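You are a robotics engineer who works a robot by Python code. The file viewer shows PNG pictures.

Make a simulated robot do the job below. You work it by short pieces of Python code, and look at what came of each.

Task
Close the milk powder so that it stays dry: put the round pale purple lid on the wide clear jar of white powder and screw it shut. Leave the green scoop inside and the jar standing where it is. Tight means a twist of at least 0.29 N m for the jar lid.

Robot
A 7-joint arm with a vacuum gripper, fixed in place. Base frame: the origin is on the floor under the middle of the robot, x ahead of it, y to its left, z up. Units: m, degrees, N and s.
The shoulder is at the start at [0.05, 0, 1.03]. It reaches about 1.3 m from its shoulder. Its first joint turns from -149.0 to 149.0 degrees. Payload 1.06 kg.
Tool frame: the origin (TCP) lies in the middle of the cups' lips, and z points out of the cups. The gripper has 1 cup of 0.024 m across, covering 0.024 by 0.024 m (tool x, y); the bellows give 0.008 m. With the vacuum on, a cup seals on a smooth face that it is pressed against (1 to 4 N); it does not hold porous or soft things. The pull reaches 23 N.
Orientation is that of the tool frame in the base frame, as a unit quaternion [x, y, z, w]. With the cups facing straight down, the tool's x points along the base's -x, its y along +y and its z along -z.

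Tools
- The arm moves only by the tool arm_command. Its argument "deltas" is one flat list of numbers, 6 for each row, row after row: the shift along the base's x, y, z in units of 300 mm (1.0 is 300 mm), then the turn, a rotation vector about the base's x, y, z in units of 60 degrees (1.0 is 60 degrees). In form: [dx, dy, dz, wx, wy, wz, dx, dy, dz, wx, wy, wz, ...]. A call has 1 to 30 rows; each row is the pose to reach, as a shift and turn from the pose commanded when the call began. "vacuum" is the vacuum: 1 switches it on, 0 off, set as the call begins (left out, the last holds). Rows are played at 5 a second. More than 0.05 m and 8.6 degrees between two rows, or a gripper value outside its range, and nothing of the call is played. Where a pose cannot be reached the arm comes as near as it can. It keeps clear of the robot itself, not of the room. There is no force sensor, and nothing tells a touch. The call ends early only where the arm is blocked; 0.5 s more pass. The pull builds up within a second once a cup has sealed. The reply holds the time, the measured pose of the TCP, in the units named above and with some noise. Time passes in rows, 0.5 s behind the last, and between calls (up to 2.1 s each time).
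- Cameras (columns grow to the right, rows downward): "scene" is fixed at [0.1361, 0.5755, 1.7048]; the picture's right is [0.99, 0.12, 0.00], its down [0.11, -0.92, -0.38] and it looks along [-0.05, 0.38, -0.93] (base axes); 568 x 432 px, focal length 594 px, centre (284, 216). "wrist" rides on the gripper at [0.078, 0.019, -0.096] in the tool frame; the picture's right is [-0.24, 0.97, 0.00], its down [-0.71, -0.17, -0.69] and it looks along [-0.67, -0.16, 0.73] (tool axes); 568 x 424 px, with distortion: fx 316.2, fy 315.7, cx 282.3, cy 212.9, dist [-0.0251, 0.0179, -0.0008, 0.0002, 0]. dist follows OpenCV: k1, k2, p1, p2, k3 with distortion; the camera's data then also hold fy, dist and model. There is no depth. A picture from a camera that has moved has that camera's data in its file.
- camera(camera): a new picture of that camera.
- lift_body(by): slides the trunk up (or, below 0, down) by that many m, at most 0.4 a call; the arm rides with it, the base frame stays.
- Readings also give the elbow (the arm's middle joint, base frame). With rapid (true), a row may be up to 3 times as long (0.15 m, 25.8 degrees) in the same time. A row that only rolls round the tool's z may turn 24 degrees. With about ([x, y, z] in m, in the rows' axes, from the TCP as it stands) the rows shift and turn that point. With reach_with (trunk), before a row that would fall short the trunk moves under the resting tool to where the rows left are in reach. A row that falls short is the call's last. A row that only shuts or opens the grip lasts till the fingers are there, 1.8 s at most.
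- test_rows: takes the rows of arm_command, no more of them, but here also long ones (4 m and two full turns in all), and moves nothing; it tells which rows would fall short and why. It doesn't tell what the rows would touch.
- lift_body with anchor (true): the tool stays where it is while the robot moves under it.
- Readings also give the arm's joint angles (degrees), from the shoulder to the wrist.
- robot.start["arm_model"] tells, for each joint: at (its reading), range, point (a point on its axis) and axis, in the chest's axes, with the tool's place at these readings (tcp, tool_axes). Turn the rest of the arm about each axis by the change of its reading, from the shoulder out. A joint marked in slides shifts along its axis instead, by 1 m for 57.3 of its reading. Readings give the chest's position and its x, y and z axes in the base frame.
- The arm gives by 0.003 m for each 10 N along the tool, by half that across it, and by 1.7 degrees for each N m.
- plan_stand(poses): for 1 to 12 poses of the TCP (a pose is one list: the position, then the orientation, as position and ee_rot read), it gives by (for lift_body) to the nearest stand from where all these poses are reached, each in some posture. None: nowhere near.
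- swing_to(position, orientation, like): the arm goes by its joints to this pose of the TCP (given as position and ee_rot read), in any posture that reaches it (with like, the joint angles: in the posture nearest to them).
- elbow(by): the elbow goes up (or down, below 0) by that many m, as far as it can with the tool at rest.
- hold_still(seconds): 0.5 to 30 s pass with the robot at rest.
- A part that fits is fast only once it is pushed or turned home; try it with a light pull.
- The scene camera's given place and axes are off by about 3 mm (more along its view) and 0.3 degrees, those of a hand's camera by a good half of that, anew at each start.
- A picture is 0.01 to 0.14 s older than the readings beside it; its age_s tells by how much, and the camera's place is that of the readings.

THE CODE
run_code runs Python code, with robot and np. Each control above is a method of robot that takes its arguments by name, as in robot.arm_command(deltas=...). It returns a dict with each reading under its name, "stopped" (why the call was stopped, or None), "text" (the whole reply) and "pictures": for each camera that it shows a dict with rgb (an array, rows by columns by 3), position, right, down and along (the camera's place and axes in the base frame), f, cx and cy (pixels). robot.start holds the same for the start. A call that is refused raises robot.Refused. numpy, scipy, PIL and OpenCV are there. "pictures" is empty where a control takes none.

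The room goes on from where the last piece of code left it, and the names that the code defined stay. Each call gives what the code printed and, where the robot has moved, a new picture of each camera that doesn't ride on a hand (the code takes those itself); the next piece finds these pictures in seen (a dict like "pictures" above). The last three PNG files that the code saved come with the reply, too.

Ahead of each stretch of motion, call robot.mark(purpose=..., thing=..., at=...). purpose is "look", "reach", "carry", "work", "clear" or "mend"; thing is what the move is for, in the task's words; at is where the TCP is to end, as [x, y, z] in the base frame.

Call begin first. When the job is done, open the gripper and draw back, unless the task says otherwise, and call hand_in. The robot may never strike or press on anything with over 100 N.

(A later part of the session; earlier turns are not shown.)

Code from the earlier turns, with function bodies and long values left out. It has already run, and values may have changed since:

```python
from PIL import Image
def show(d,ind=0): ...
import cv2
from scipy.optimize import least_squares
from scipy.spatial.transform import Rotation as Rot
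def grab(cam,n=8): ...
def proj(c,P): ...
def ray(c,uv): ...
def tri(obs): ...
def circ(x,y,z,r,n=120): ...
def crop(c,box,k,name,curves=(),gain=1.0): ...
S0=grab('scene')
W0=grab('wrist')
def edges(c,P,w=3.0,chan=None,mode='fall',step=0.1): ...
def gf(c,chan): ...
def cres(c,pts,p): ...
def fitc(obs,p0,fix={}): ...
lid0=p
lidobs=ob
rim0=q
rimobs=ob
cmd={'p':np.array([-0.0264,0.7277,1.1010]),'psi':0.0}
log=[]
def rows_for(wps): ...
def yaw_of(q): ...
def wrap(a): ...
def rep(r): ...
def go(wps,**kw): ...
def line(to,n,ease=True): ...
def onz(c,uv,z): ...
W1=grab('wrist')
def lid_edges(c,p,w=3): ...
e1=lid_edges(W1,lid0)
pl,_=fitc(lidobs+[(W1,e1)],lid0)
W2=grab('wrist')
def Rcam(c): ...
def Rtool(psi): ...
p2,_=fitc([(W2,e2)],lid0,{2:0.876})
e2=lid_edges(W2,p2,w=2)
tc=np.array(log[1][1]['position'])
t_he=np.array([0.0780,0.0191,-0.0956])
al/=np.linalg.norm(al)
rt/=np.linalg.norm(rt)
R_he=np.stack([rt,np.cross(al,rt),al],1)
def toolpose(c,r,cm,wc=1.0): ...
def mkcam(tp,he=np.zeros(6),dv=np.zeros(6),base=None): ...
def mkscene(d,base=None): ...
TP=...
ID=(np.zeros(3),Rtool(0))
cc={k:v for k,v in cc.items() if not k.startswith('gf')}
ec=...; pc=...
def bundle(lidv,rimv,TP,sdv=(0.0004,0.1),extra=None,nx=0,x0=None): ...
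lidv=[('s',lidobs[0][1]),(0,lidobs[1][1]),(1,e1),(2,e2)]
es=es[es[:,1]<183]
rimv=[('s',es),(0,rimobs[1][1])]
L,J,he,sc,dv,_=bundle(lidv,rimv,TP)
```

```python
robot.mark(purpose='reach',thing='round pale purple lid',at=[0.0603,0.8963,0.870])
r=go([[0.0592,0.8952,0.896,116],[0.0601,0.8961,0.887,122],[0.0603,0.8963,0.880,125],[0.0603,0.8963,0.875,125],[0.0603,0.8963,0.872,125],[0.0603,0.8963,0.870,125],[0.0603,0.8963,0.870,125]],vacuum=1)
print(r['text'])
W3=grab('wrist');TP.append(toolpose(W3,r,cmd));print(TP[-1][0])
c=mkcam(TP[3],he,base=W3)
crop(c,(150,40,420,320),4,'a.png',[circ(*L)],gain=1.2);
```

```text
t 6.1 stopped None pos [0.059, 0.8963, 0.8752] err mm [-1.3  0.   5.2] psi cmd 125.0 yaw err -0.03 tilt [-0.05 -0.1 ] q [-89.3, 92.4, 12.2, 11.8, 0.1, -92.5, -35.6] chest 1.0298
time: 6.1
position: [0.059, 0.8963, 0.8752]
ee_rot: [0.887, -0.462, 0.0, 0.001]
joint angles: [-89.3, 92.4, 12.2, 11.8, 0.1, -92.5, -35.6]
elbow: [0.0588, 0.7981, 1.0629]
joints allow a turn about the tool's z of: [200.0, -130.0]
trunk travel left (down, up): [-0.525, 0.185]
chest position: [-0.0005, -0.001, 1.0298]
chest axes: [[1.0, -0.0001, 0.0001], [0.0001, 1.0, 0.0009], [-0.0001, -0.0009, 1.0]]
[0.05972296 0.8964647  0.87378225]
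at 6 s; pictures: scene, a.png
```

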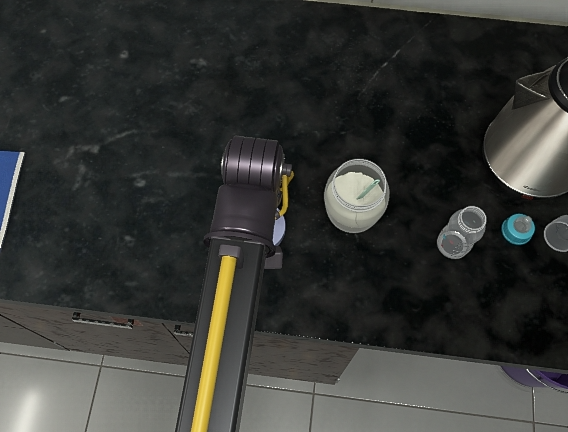

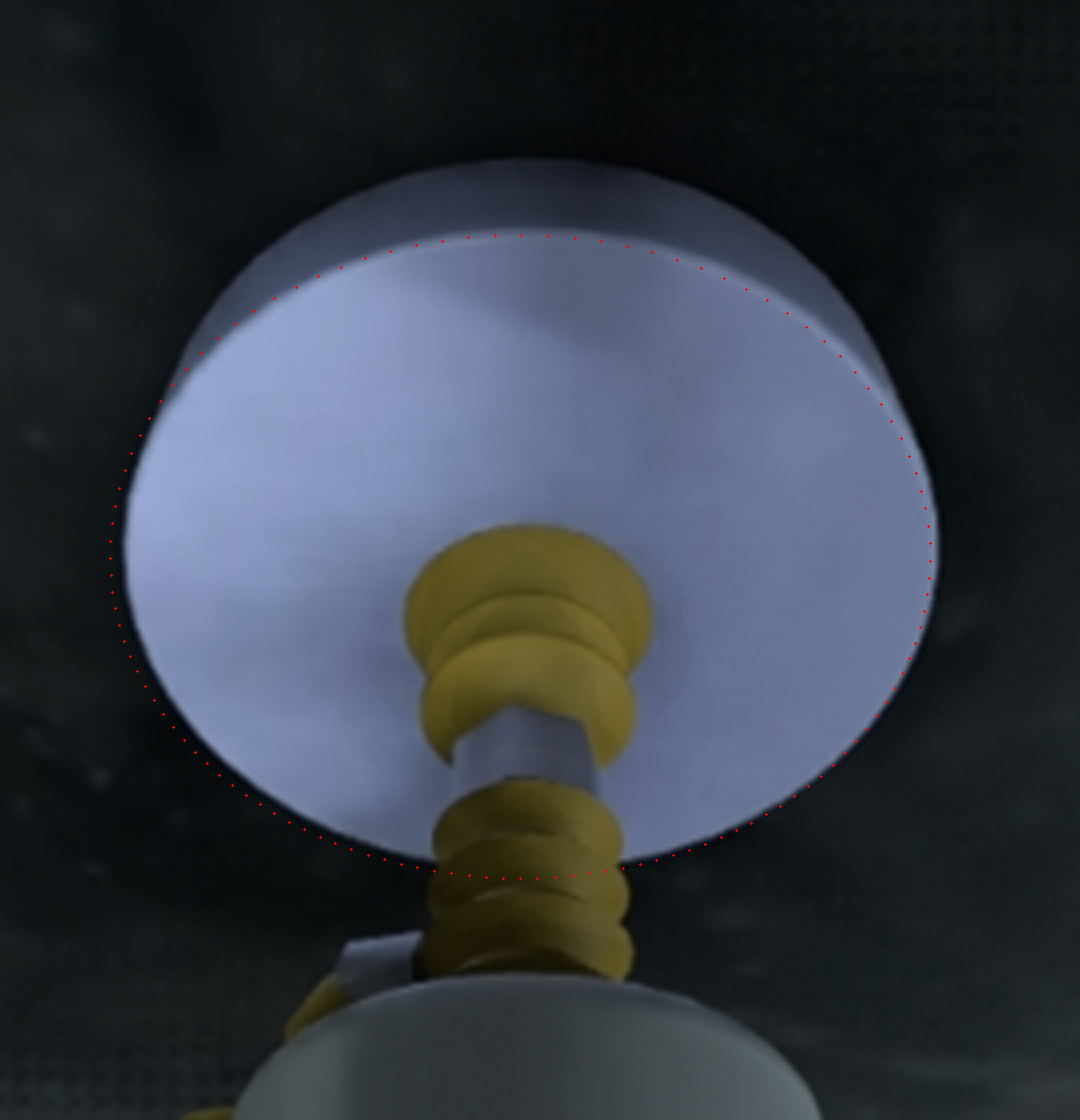

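```python
for P,ps in [((0.13,0.921,1.005),150),((0.14,0.925,1.01),155)]:
    c=mkcam((np.array(P),Rtool(ps)),he); u=proj(c,circ(*J)); print(u.min(0),u.max(0))
robot.mark(purpose='carry',thing='round pale purple lid',at=[0.1996,0.945,0.968])
r=go([[0.0603,0.8963,0.877,125],[0.0603,0.8963,0.888,125],[0.061,0.8966,0.908,127],[0.064,0.8976,0.934,131],[0.071,0.900,0.960,135],[0.083,0.904,0.982,140],[0.100,0.910,0.996,144],[0.118,0.917,1.003,148],[0.13,0.921,1.005,150]])
W4=grab('wrist');TP.append(toolpose(W4,r,cmd));print(TP[-1][0])
c=mkcam(TP[4],he,base=W4)
crop(c,(0,0,568,424),2,'a.png',[circ(*J),circ(*TP[4][0],L[3])],gain=1.2);
```

```text
[ 37.65073893 -37.16689976] [213.9326541  140.42832997]
[ 75.02582092 -39.20893704] [243.23894721 134.97916605]
t 8.4 stopped None pos [0.1312, 0.9211, 1.0053] err mm [1.2 0.1 0.3] psi cmd 150.0 yaw err -0.02 tilt [0.03 0.11] q [-85.0, 100.3, 13.4, 13.0, 0.0, -100.4, -65.0] chest 1.0308
[0.13081517 0.92143014 1.00548726]
at 8 s; pictures: scene, a.png
```

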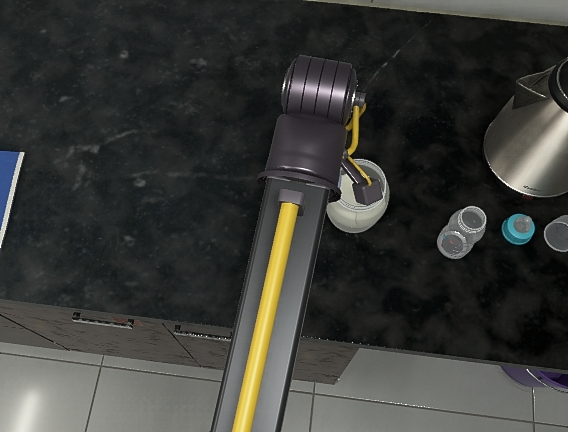

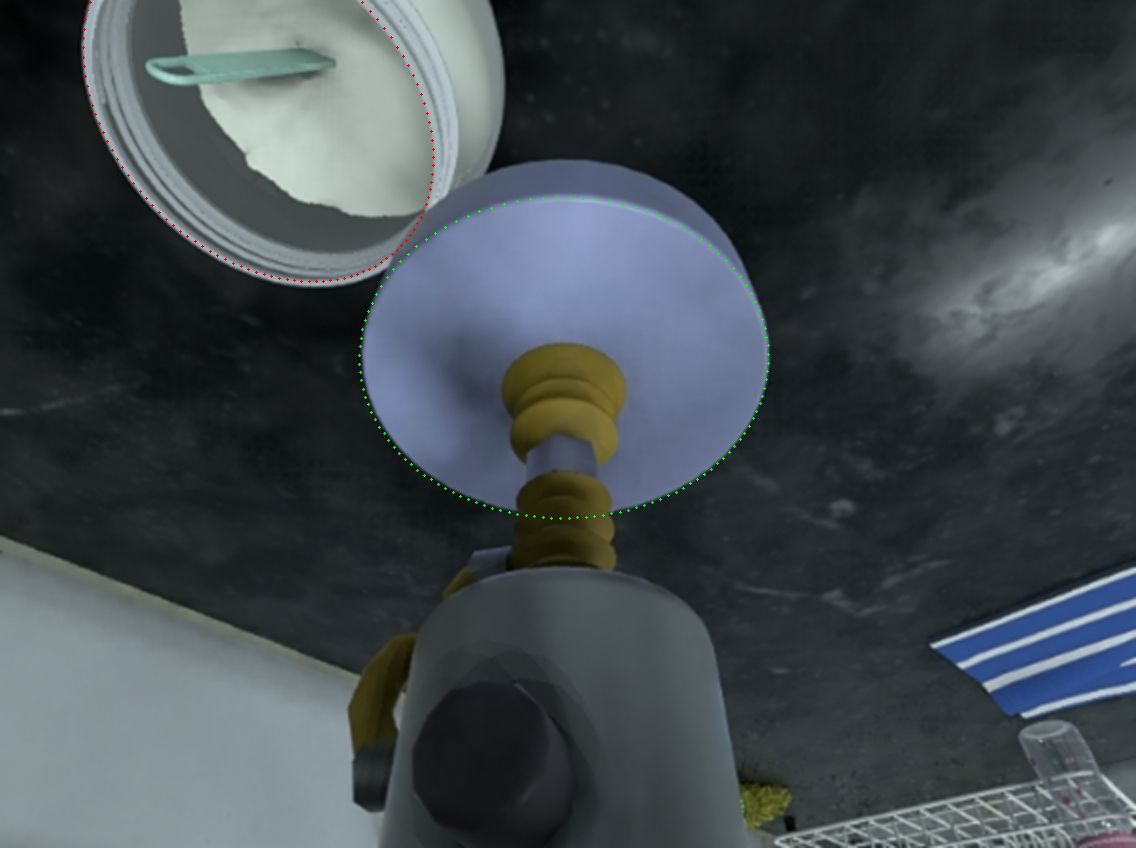

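```python
c4=mkcam(TP[4],he,base=W4)
cI=mkcam(ID,he,base=W4)
eh=lid_edges(cI,[0,0,0,L[3]],w=3)
print('lid in hand',fitc([(cI,eh)],[0,0,0,L[3]],{2:0}),fitc([(cI,eh)],[0,0,0,L[3]],{3:L[3]}))
ph,_=fitc([(cI,eh)],[0,0,0,L[3]],{2:0})
crop(c4,(30,0,260,160),6,'a.png',[circ(*J)],gain=1.2);
crop(cI,(170,70,400,270),5,'b.png',[circ(*ph),circ(ph[0],ph[1],-0.013,ph[3]),circ(ph[0],ph[1],-0.015,ph[3])],gain=1.2);
```

```text
lid in hand (array([-0.00068023,  0.00048665,  0.        ,  0.03947224]), [0.4]) (array([-1.56953910e-05,  3.28527420e-04, -8.20221782e-04,  3.98080056e-02]), [0.4])
at 8 s; pictures: a.png, b.png
```

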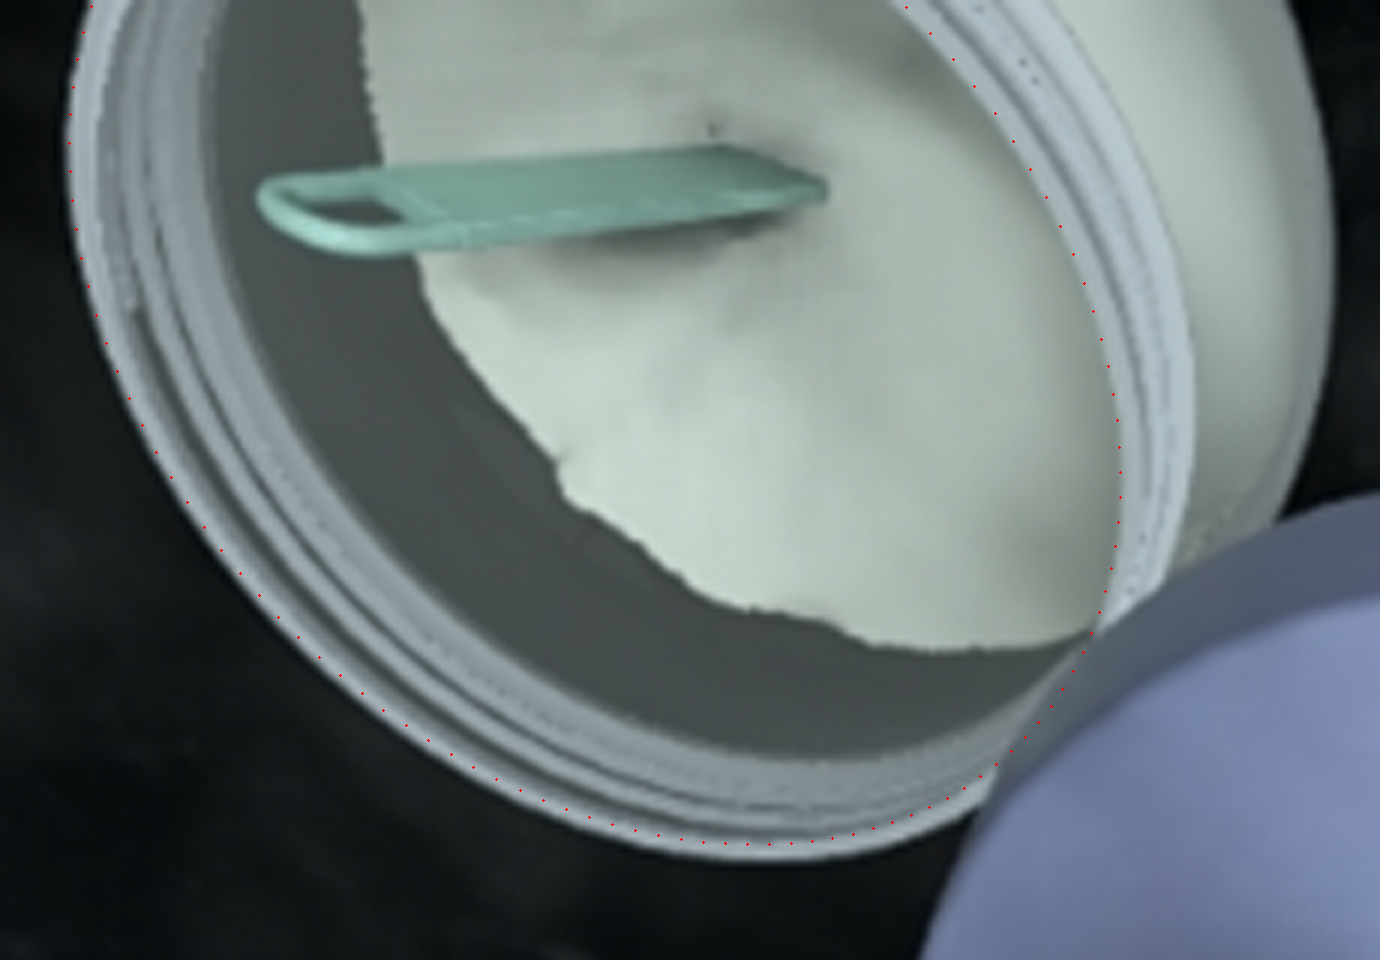

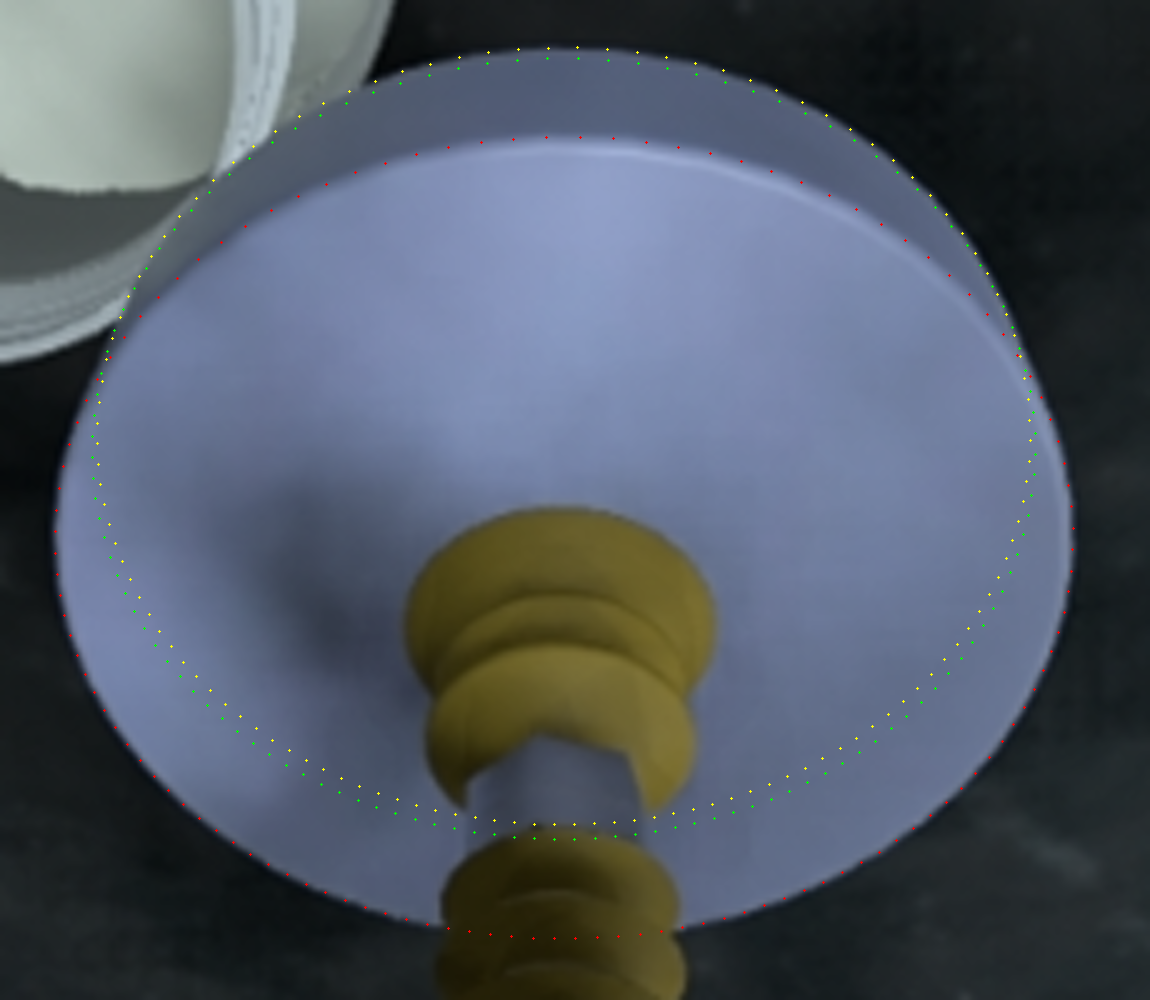

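```python
q=np.array(J)+[0,0,0,0.0003]
for it in range(3):
    e,st=edges(c4,circ(*q,n=200),w=2.0,mode='ridge')
    ok=(st>5)&(e[:,1]>2)&~((e[:,0]>190)&(e[:,1]>98))
    er4=e[ok]; q,_=fitc([(c4,er4)],q,{2:J[2]}); print(q,_)
crop(c4,(30,0,260,160),6,'a.png',[circ(*q),er4],gain=1.2);
c3=mkcam(TP[3],he,base=W3); e3=lid_edges(c3,[0.0598,0.896,0.874,0.0396],w=4)
lidv2=lidv+[(3,e3)]; rimv2=rimv+[(4,er4)]
L,J,he,sc,dv,_=bundle(lidv2,rimv2,TP,sdv=(0.0005,0.1),extra=lambda cam,L,J,he,ex:np.array([(L[2]-0.8742)/0.0007]))
```

```text
[0.19878616 0.94472046 0.95850307 0.0360445 ] [0.4]
[0.19876418 0.94472215 0.95850307 0.03603691] [0.43]
[0.1987529  0.94472848 0.95850307 0.03603382] [0.46]
cost 29.5 
lid [0.0602 0.8963 0.8742 0.0398] [0.33 0.41 0.53 0.13] 
rim [0.1989 0.9444 0.9591 0.0358] [0.54 0.62 0.66 0.17] 
he [ 1.01  0.04 -1.02] [-0.08  0.02  0.03] sc [ 0.03 -0.35  2.51] [ 0.06 -0.24  0.16] rc 0.012337829350676283 
dv [[-0.  -0.1 -0.  -0.2  0.1 -0.3]
 [-0.3  0.1 -0.4 -0.1  0.5  0.2]
 [-0.2 -0.4 -0.  -0.1  0.1 -0. ]
 [ 0.6  0.3  1.1  0.1  0.1  0. ]
 [ 0.1  0.  -0.3  0.   0.3  0. ]] ex []
at 8 s; pictures: a.png
```

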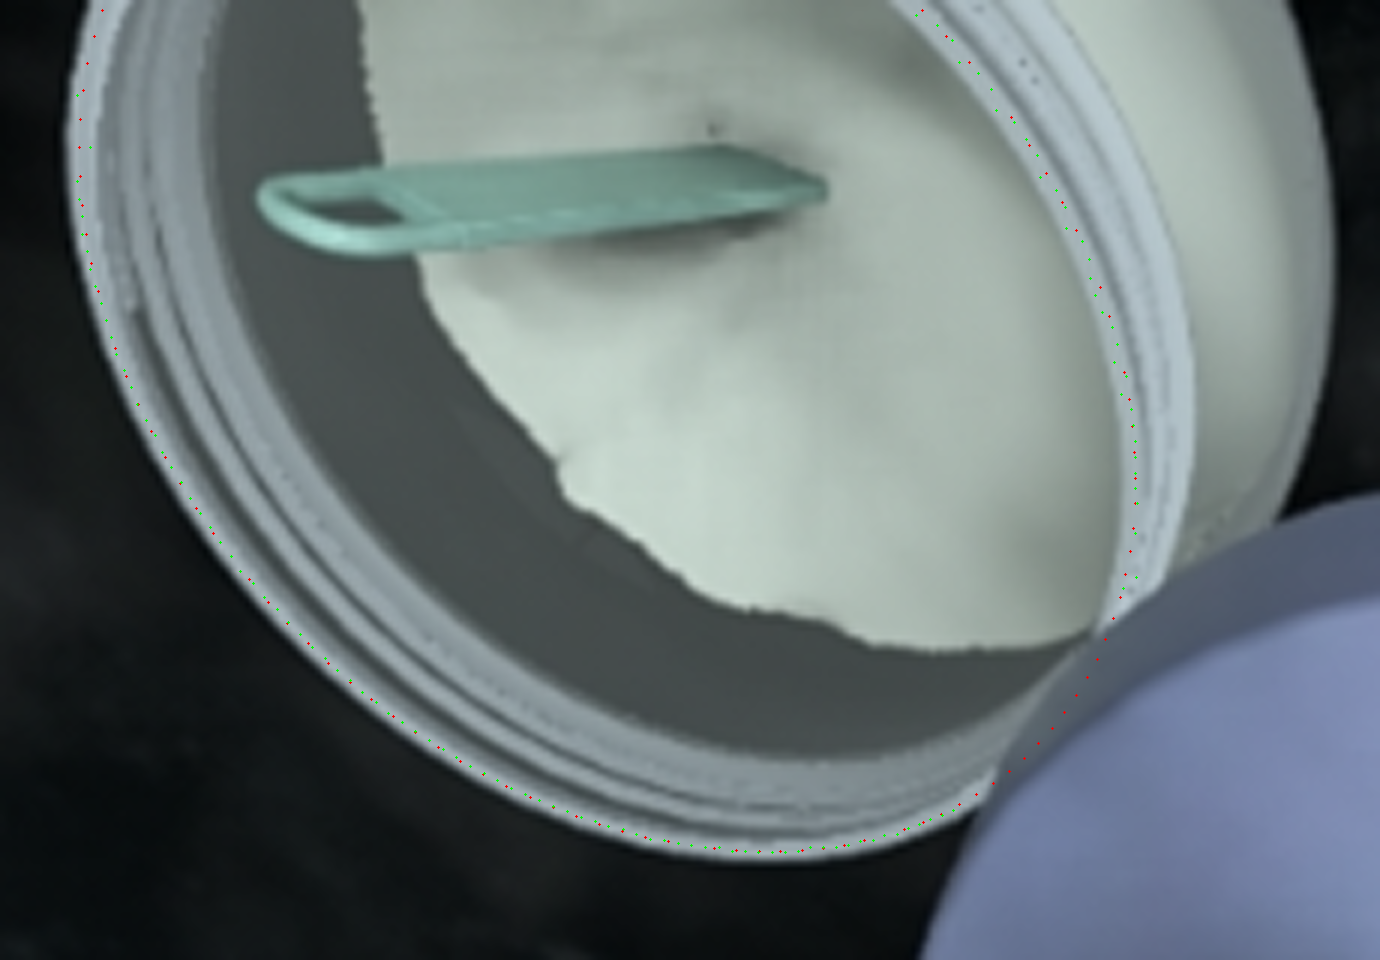

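```python
n=13; s_=np.arange(1,n+1)/n
a=np.r_[cmd['p'],cmd['psi']]; b=np.array([0.1986,0.9441,0.985,249])
sm=lambda x:(3*x*x-2*x**3)
wps=[]
for x in s_:
    h=sm(min(1,x*1.15)); 
    wps.append([a[0]+(b[0]-a[0])*h,a[1]+(b[1]-a[1])*h,a[2]+(b[2]-a[2])*sm(x)**2,a[3]+(b[3]-a[3])*(0.85*x+0.15*sm(x))])
print(robot.test_rows(deltas=rows_for(wps))['text'])
r=go(wps);print(r['text'])
W5=grab('wrist');TP.append(toolpose(W5,r,cmd));print(TP[-1][0])
c5=mkcam(TP[5],he,base=W5)
crop(c5,(130,0,440,280),4,'a.png',[circ(*J),circ(J[0],J[1],J[2]-0.014,0.0385)],gain=1.2);
```

```text
every row is in reach
t 11.4 stopped None pos [0.1983, 0.9446, 0.9855] err mm [-0.3  0.5  0.5] psi cmd 249.0 yaw err -0.03 tilt [-0.16  0.03] q [-81.1, 98.9, 14.2, 13.8, 0.1, -99.0, -168.0] chest 1.0308
time: 11.4
position: [0.1983, 0.9446, 0.9855]
ee_rot: [0.824, 0.566, -0.001, -0.001]
joint angles: [-81.1, 98.9, 14.2, 13.8, 0.1, -99.0, -168.0]
elbow: [0.1812, 0.8467, 1.1665]
joints allow a turn about the tool's z of: [340.0, 0.0]
trunk travel left (down, up): [-0.525, 0.185]
chest position: [0.0008, -0.0003, 1.0308]
chest axes: [[1.0, 0.0, 0.0], [0.0, 1.0, -0.0001], [0.0, 0.0001, 1.0]]
[0.19818984 0.94504948 0.98586312]
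at 11 s; pictures: scene, a.png
```

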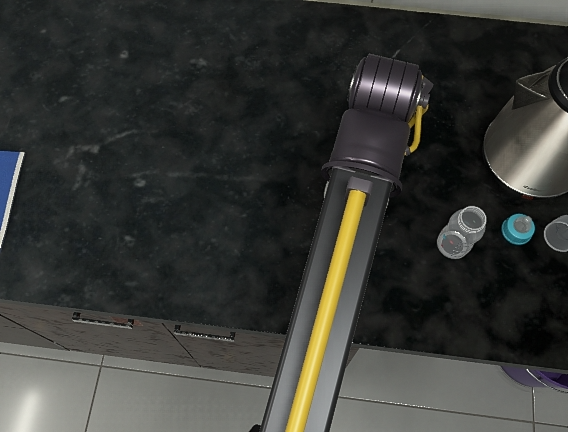

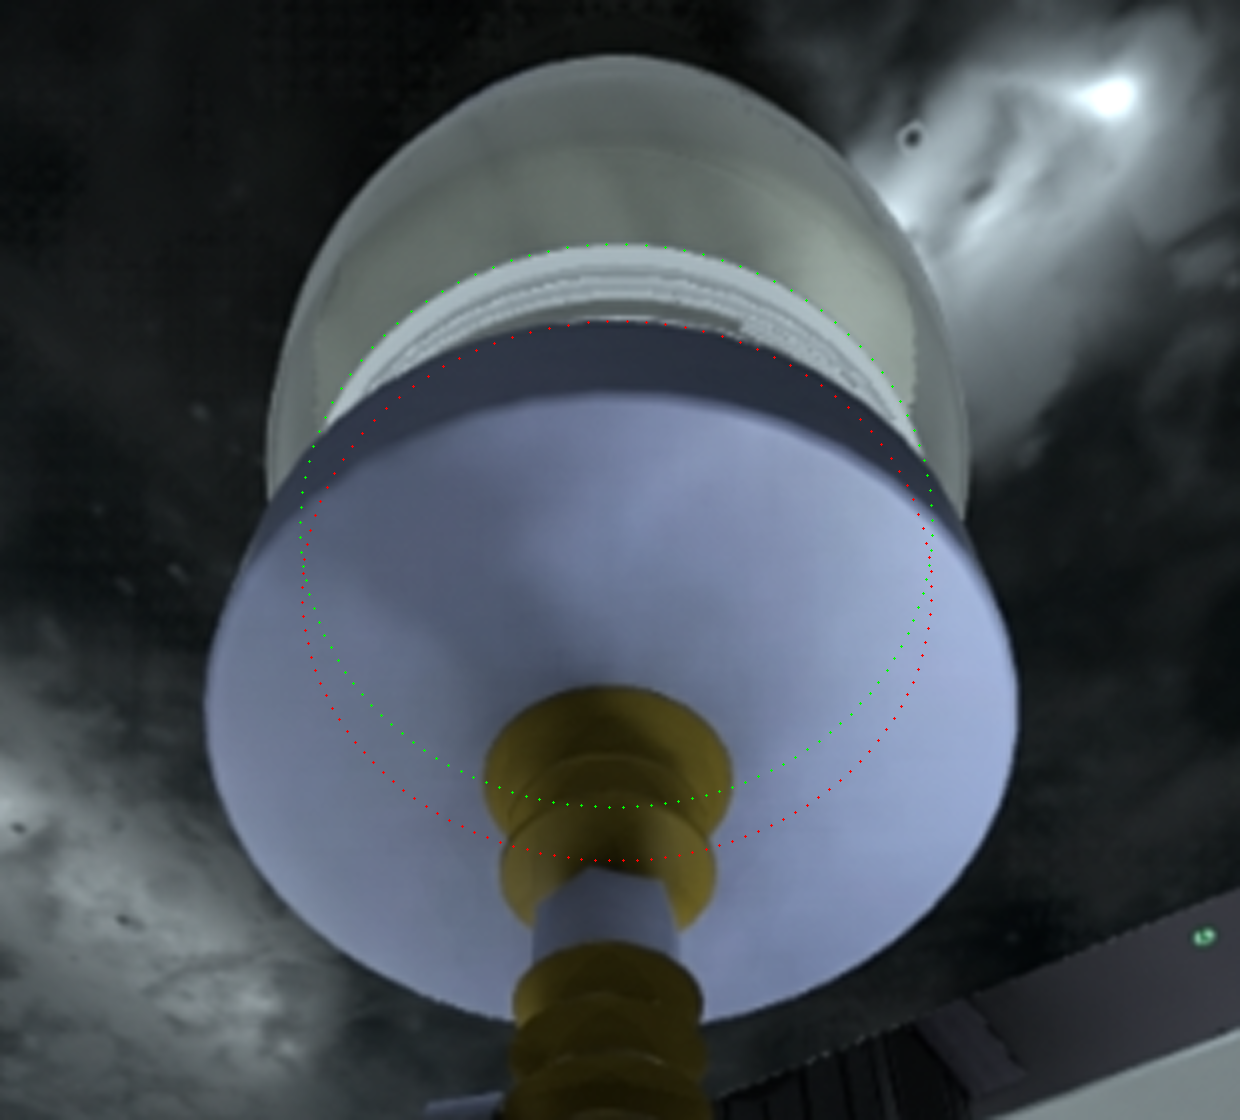

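```python
X,Y=0.1986,0.9437
robot.mark(purpose='carry',thing='round pale purple lid',at=[X,Y,0.964])
r=go([[X,Y,z,249] for z in (0.980,0.975,0.971,0.968,0.9655,0.9635)])
print(r['text'])
def tp_meas(W,r):
    return toolpose(W,r,cmd,wc=1e-6)
W6=grab('wrist');TP.append(tp_meas(W6,r));print(TP[-1][0])
c6=mkcam(TP[6],he,base=W6)
crop(c6,(130,0,440,280),4,'a.png',[circ(J[0],J[1],J[2]-0.014,0.0385),circ(*TP[6][0],0.0395)],gain=1.2);
```

```text
t 12.8 stopped None pos [0.198, 0.9441, 0.9661] err mm [-0.6  0.4  2.6] psi cmd 249.0 yaw err -0.19 tilt [-0.16  0.03] q [-81.1, 97.7, 14.0, 13.7, 0.1, -97.7, -167.8] chest 1.0309
time: 12.8
position: [0.198, 0.9441, 0.9661]
ee_rot: [0.825, 0.565, -0.001, -0.001]
joint angles: [-81.1, 97.7, 14.0, 13.7, 0.1, -97.7, -167.8]
elbow: [0.1838, 0.8478, 1.1406]
joints allow a turn about the tool's z of: [340.0, 0.0]
trunk travel left (down, up): [-0.525, 0.185]
chest position: [0.0007, -0.0005, 1.0309]
chest axes: [[1.0, 0.0001, 0.0001], [-0.0001, 1.0, 0.0001], [-0.0001, -0.0001, 1.0]]
[0.19816218 0.94501509 0.96630661]
at 13 s; pictures: scene, a.png
```

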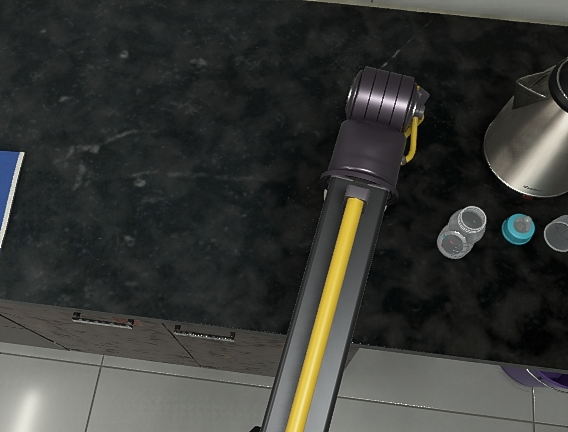

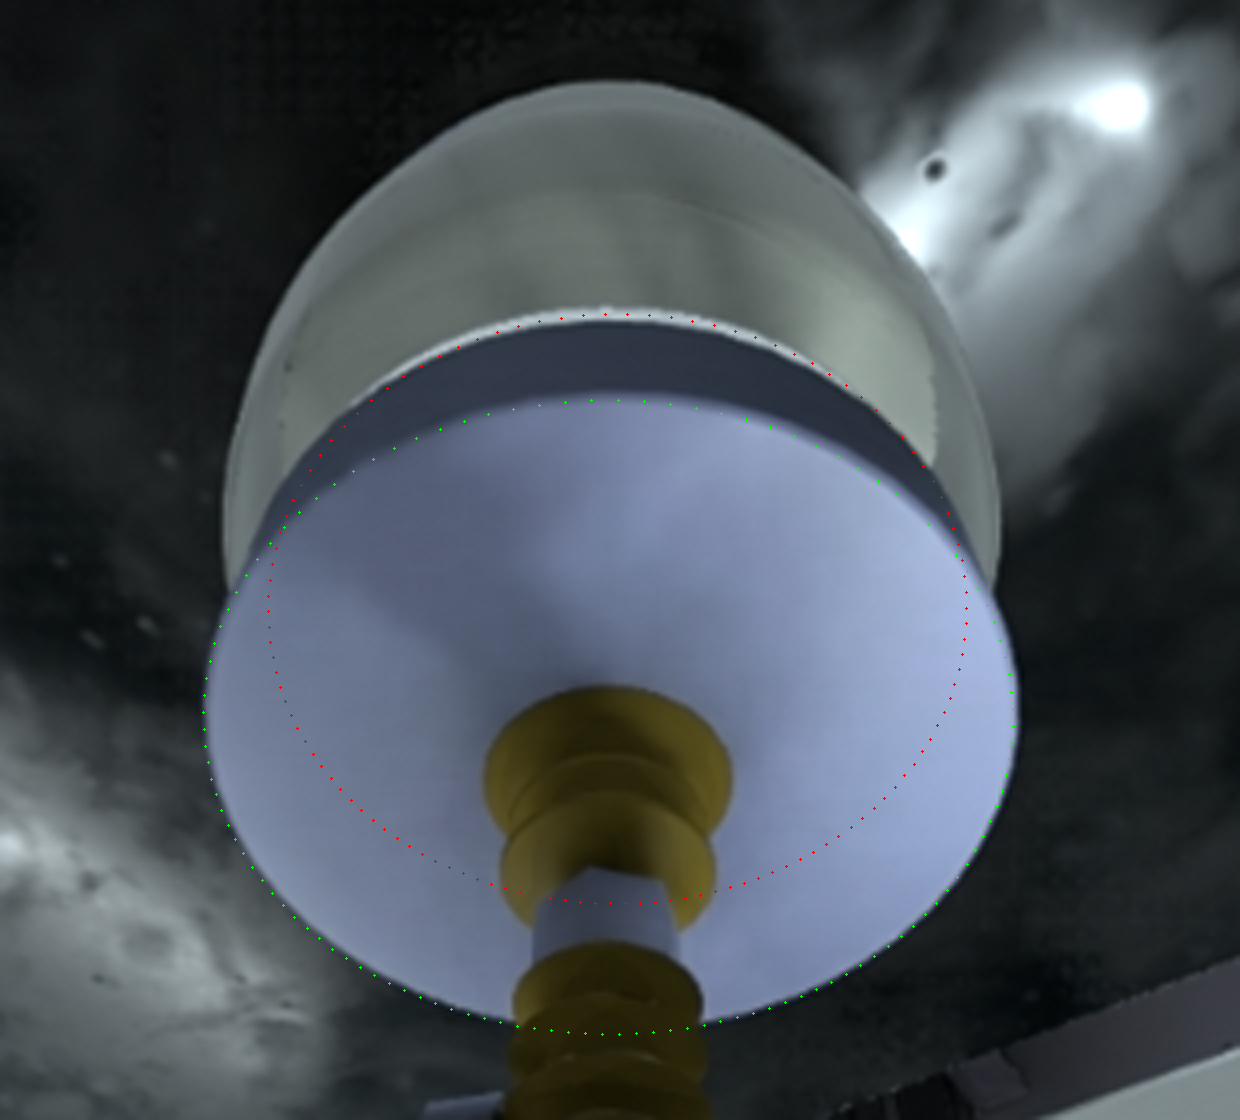

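```python
def screw(psi1,z1,step=12,zlead=None):
    d=psi1-cmd['psi']; n=int(np.ceil(abs(d)/step))+1
    w=np.ones(n); w[0]=w[-1]=0.5; s=np.cumsum(w)/w.sum()
    sz=s if zlead is None else np.minimum(1,zlead*np.minimum(1,np.arange(1,n+1)/2)+(1-zlead)*s)
    return [[X,Y,cmd['p'][2]+(z1-cmd['p'][2])*b,cmd['psi']+d*a] for a,b in zip(s,sz)]
robot.mark(purpose='work',thing='round pale purple lid',at=[X,Y,0.964])
try: r=go(screw(99,0.9600,12,0.55))
except robot.Refused as e:
    print(e); r=go(screw(99,0.9600,8.4,0.55))
print(r['text'])
W7=grab('wrist');TP.append(tp_meas(W7,r));print(TP[-1][0])
c7=mkcam(TP[7],he,base=W7)
crop(c7,(130,0,440,280),4,'a.png',[circ(J[0],J[1],J[2]-0.014,0.0385)],gain=1.2);
```

```text
t 16.0 stopped None pos [0.1982, 0.944, 0.9632] err mm [-0.4  0.3  3.2] psi cmd 99.0 yaw err 0.08 tilt [-0.09  0.07] q [-81.1, 97.5, 14.0, 13.7, 0.0, -97.4, -18.0] chest 1.0308
time: 16.0
position: [0.1982, 0.944, 0.9632]
ee_rot: [0.761, -0.649, -0.001, 0.0]
joint angles: [-81.1, 97.5, 14.0, 13.7, 0.0, -97.4, -18.0]
elbow: [0.183, 0.8478, 1.1429]
joints allow a turn about the tool's z of: [190.0, -150.0]
trunk travel left (down, up): [-0.525, 0.185]
chest position: [0.0007, -0.0006, 1.0308]
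chest axes: [[1.0, 0.0, 0.0001], [0.0, 1.0, 0.0003], [-0.0001, -0.0003, 1.0]]
[0.19909793 0.94429729 0.96316249]
at 16 s; pictures: scene, a.png
```

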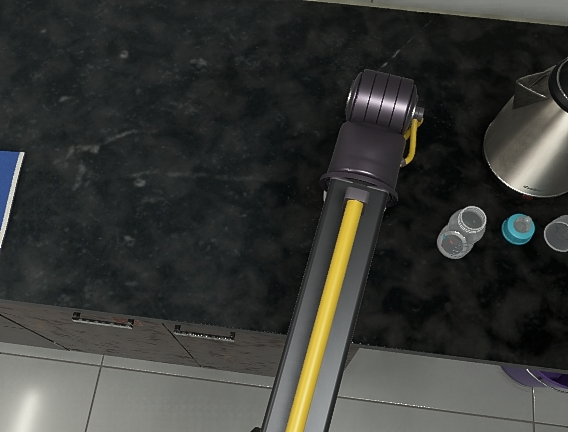

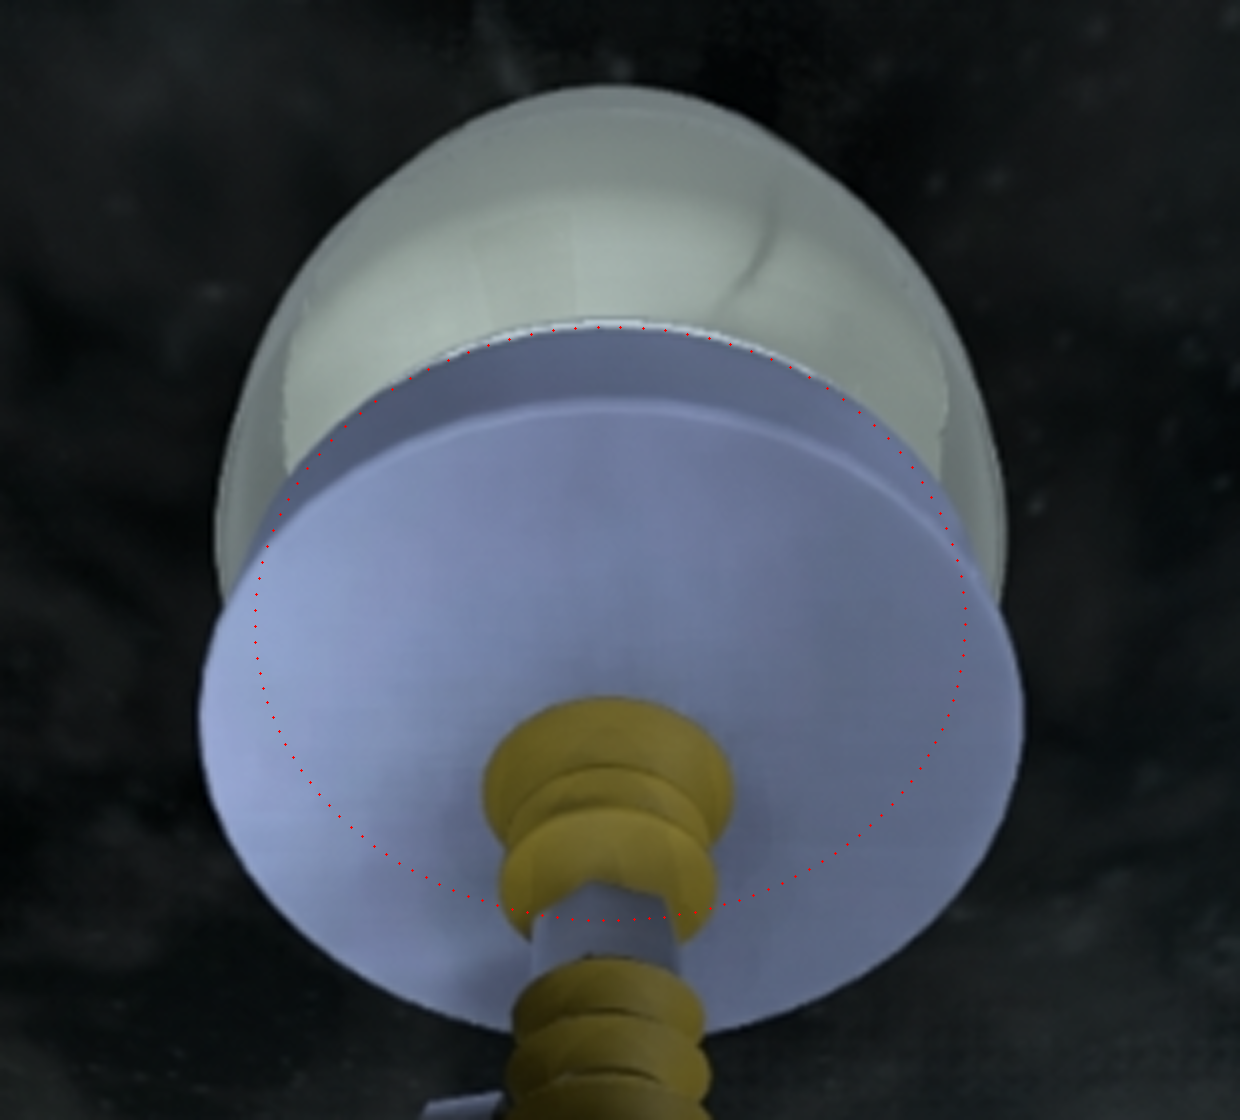

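```python
def unwrap_jar(c,r=0.0435,z0=0.86,z1=0.945,cx=None):
    az=np.radians(np.arange(0,360,0.25)); z=np.arange(z1,z0,-0.0004)
    A,Z=np.meshgrid(az,z); P=np.stack([J[0]+r*np.cos(A),J[1]+r*np.sin(A),Z],-1).reshape(-1,3)
    uv=proj(c,P).reshape(*A.shape,2).astype(np.float32)
    im=cv2.remap(c['rgb'].astype(np.float32),uv[...,0],uv[...,1],cv2.INTER_CUBIC)
    d=c['position'][:2]-J[:2]; vis=(np.cos(A)*d[0]+np.sin(A)*d[1])>r*0.6
    im[~vis]=0
    im=np.clip(im*1.2,0,255).astype(np.uint8)
    for a in range(0,360,10): 
        cv2.line(im,(a*4,0),(a*4,8),(255,0,0),1)
        if a%30==0: cv2.putText(im,str(a),(a*4+2,22),0,0.45,(255,255,0),1)
    return im
cS=mkscene(sc); c0=mkcam(TP[0],he,dv[0],base=W0); c2=mkcam(TP[2],he,dv[2],base=W2); c1=mkcam(TP[1],he,dv[1],base=W1)
Image.fromarray(np.vstack([unwrap_jar(c) for c in (cS,c0,c1,c2,c7,c6)])).save('a.png')
```

```text
at 16 s; pictures: a.png
```

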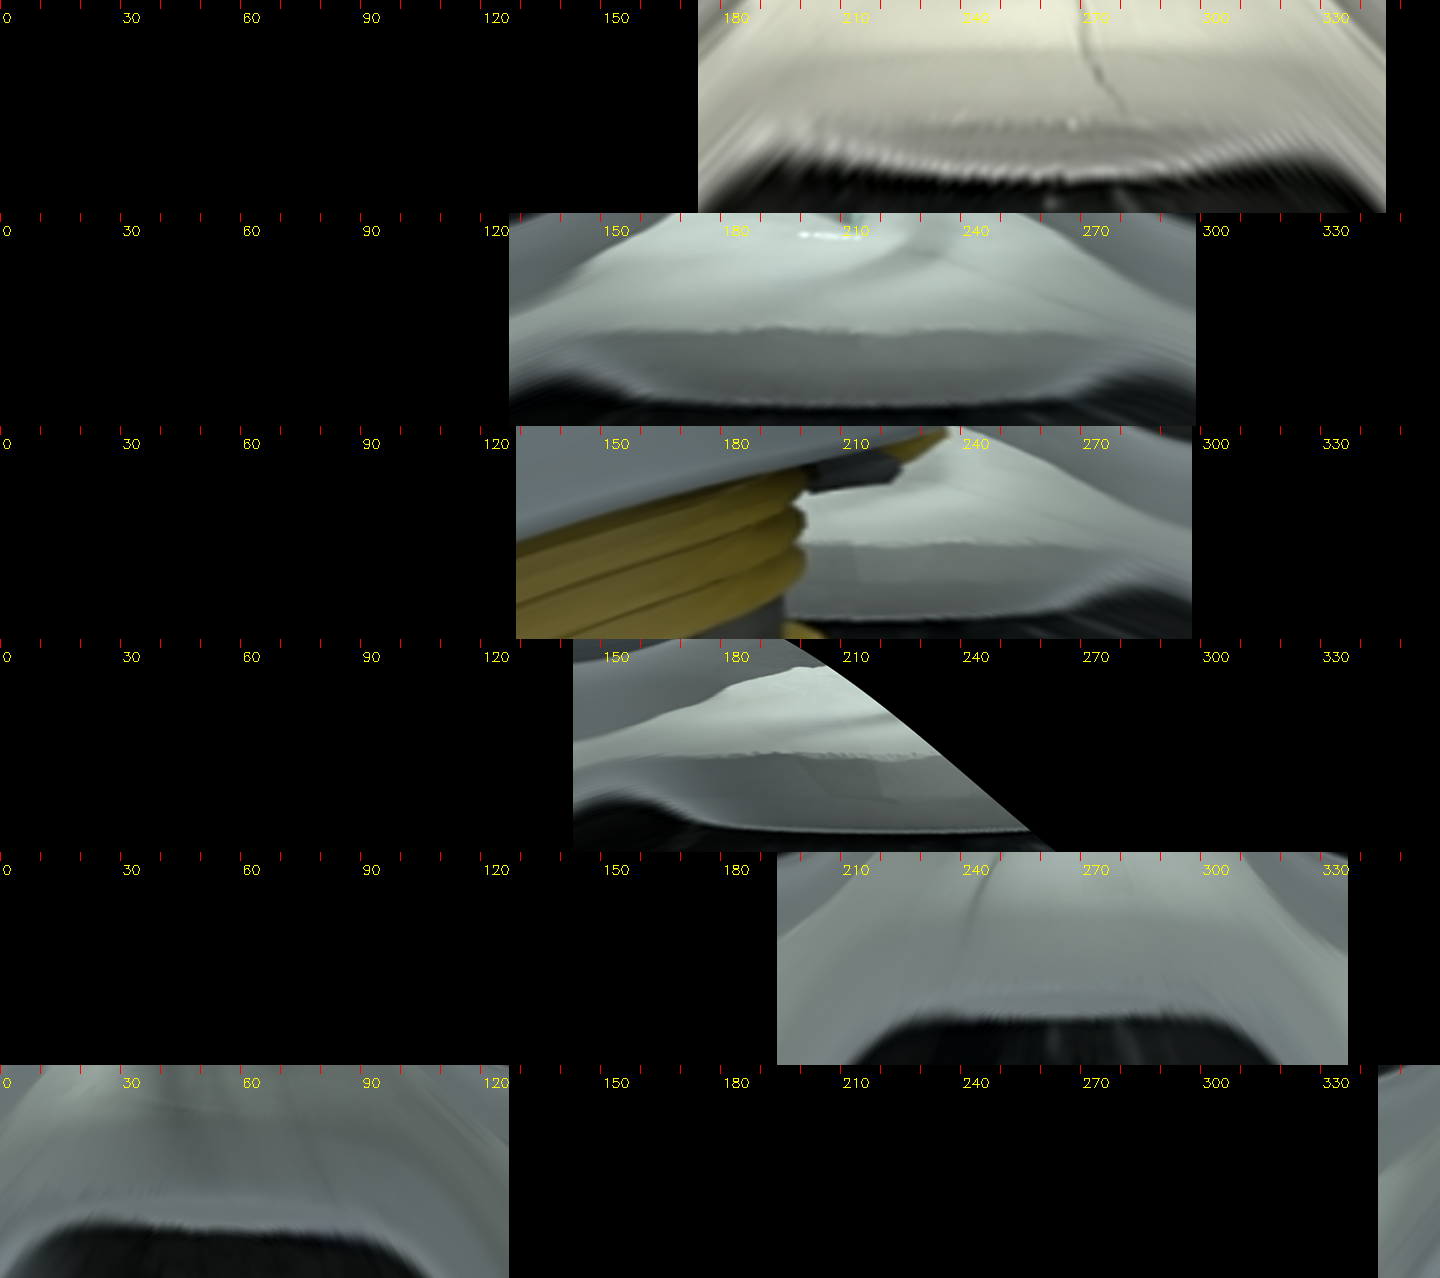

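```python
a=crop(cS,(340,200,380,236),20,None,gain=1.0)
b=crop(c0,(450,175,500,220),16,None,gain=1.2)
def enh(c,box,k,s=4,g=12):
    x0,y0,x1,y1=box; G=c['rgb'].mean(2); d=(G-cv2.GaussianBlur(G,(0,0),s))*g+128
    return cv2.resize(np.clip(d[y0:y1,x0:x1],0,255).astype(np.uint8),None,fx=k,fy=k,interpolation=cv2.INTER_CUBIC)
Image.fromarray(np.hstack([enh(cS,(340,200,380,236),20,2,8),enh(c0,(450,175,500,220),16,2,20)])).save('a.png')
Image.fromarray(np.vstack([enh(c7,(175,10,395,130),6),enh(c6,(175,10,395,130),6)])).save('b.png')
def lid_in_tool(W,z0=0):
    cI=mkcam(ID,he,base=W); p=[-0.0005,0.0004,z0,0.0396]
    for it in range(2):
        e=lid_edges(cI,p,w=3); e=e[e[:,1]>150]; p,rr=fitc([(cI,e)],p,{3:0.0396})
    return np.round(p*1000,2),rr
for n_,W in [('3',W3),('4',W4),('5',W5),('6',W6),('7',W7)]: print(n_,lid_in_tool(W))
```

```text
3 (array([-0.59,  0.4 , -0.31, 39.6 ]), [0.15])
4 (array([-0.53,  0.42, -0.14, 39.6 ]), [0.17])
5 (array([-0.49,  0.42, -0.26, 39.6 ]), [0.19])
6 (array([-0.5 ,  0.46, -0.27, 39.6 ]), [0.18])
7 (array([-0.76,  0.48,  1.67, 39.6 ]), [0.14])
at 16 s; pictures: a.png, b.png
```

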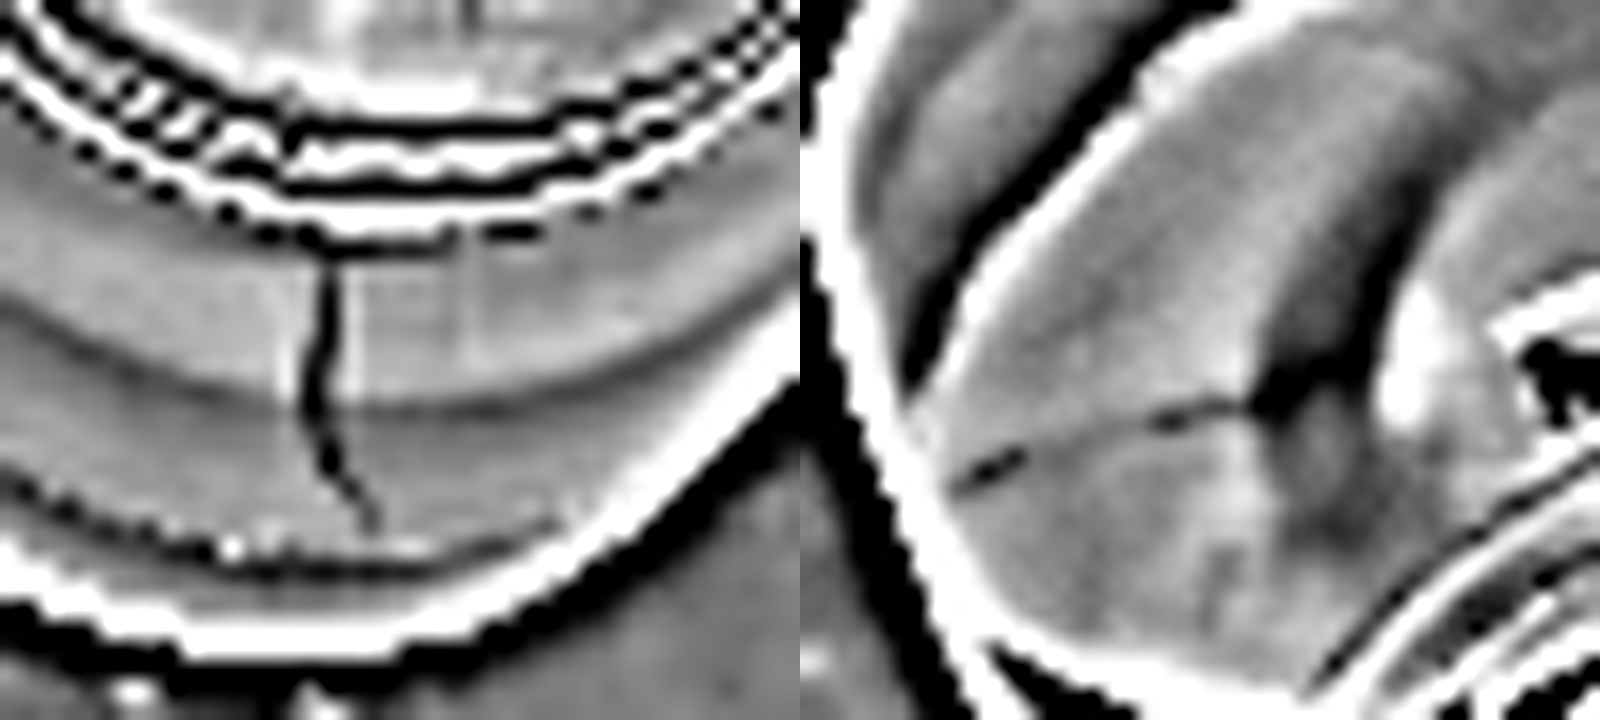

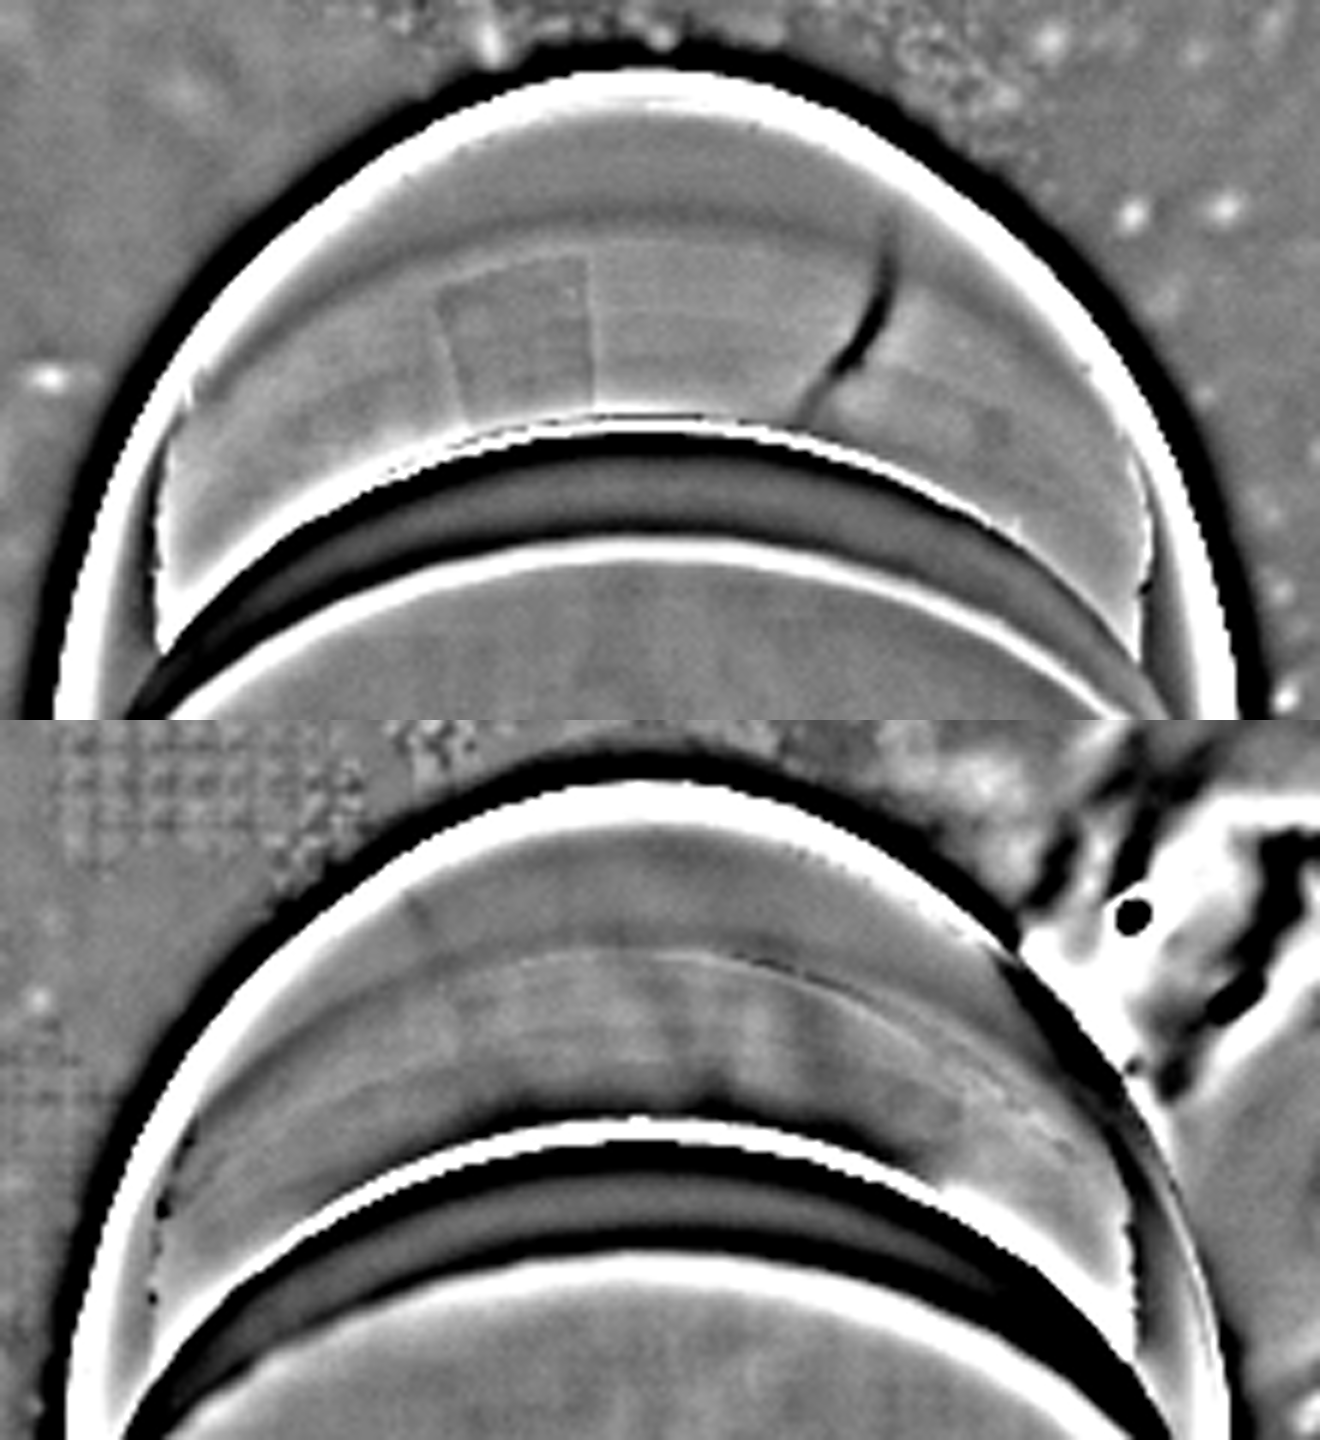

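```python
sS=np.array([(356.0,213.5),(355.7,216.3),(355.25,219.0),(355.9,222.6),(358.1,225.5)])
s0=np.array([(457,206.5),(459.5,204.9),(462.6,203.25),(468.25,201.7),(473.25,200.75),(477.6,199.8),(480.75,198.6),(485,197)])
def pdist(pts,poly):
    d=[]
    for p in np.atleast_2d(pts):
        a=poly[:-1];b=poly[1:];t=np.clip(np.sum((p-a)*(b-a),1)/np.sum((b-a)**2,1),0,1); d.append(np.linalg.norm(a+t[:,None]*(b-a)-p,axis=1).min())
    return np.array(d)
seam=[]
for uv in sS:
    zs=np.arange(0.88,0.94,0.0002); P=np.array([onz(cS,uv,z) for z in zs]); d=pdist(proj(c0,P),s0); i=d.argmin(); seam.append(P[i])
    v=P[i]-J[:3]; print(np.round(P[i],4),round(d[i],2),'r',round(np.hypot(*v[:2]),4),'az',round(np.degrees(np.arctan2(v[1],v[0]))%360,1))
seam=np.array(seam)
def rotj(P,a,ctr=None):
    ctr=J[:2] if ctr is None else ctr
    return Rot.from_euler('z',a,degrees=True).apply(P-[J[0],J[1],0])+[ctr[0],ctr[1],0]
def jar_turn(c,pts):
    A=np.arange(-180,180,0.5); e=[pdist(pts,proj(c,rotj(seam,a))).mean() for a in A]; i=int(np.argmin(e)); return A[i],round(e[i],2)
s7=np.array([(322.2,47),(322,56.2),(319.8,63.2),(315.3,69.8),(309.5,77.8)])
print(jar_turn(c7,s7))
a7=jar_turn(c7,s7)[0]
crop(c7,(175,10,395,130),6,'a.png',[rotj(seam,a7),seam],gain=1.3);
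```

```text
[0.2025 0.9211 0.9004] 0.02 r 0.0235 az 278.8
[0.2024 0.9166 0.9006] 0.03 r 0.0281 az 277.2
[0.202  0.9119 0.9012] 0.04 r 0.0326 az 275.5
[0.2035 0.9066 0.9008] 0.0 r 0.0381 az 276.9
[0.2071 0.9028 0.8998] 0.04 r 0.0424 az 281.2
(np.float64(-41.5), np.float64(0.45))
at 16 s; pictures: a.png
```

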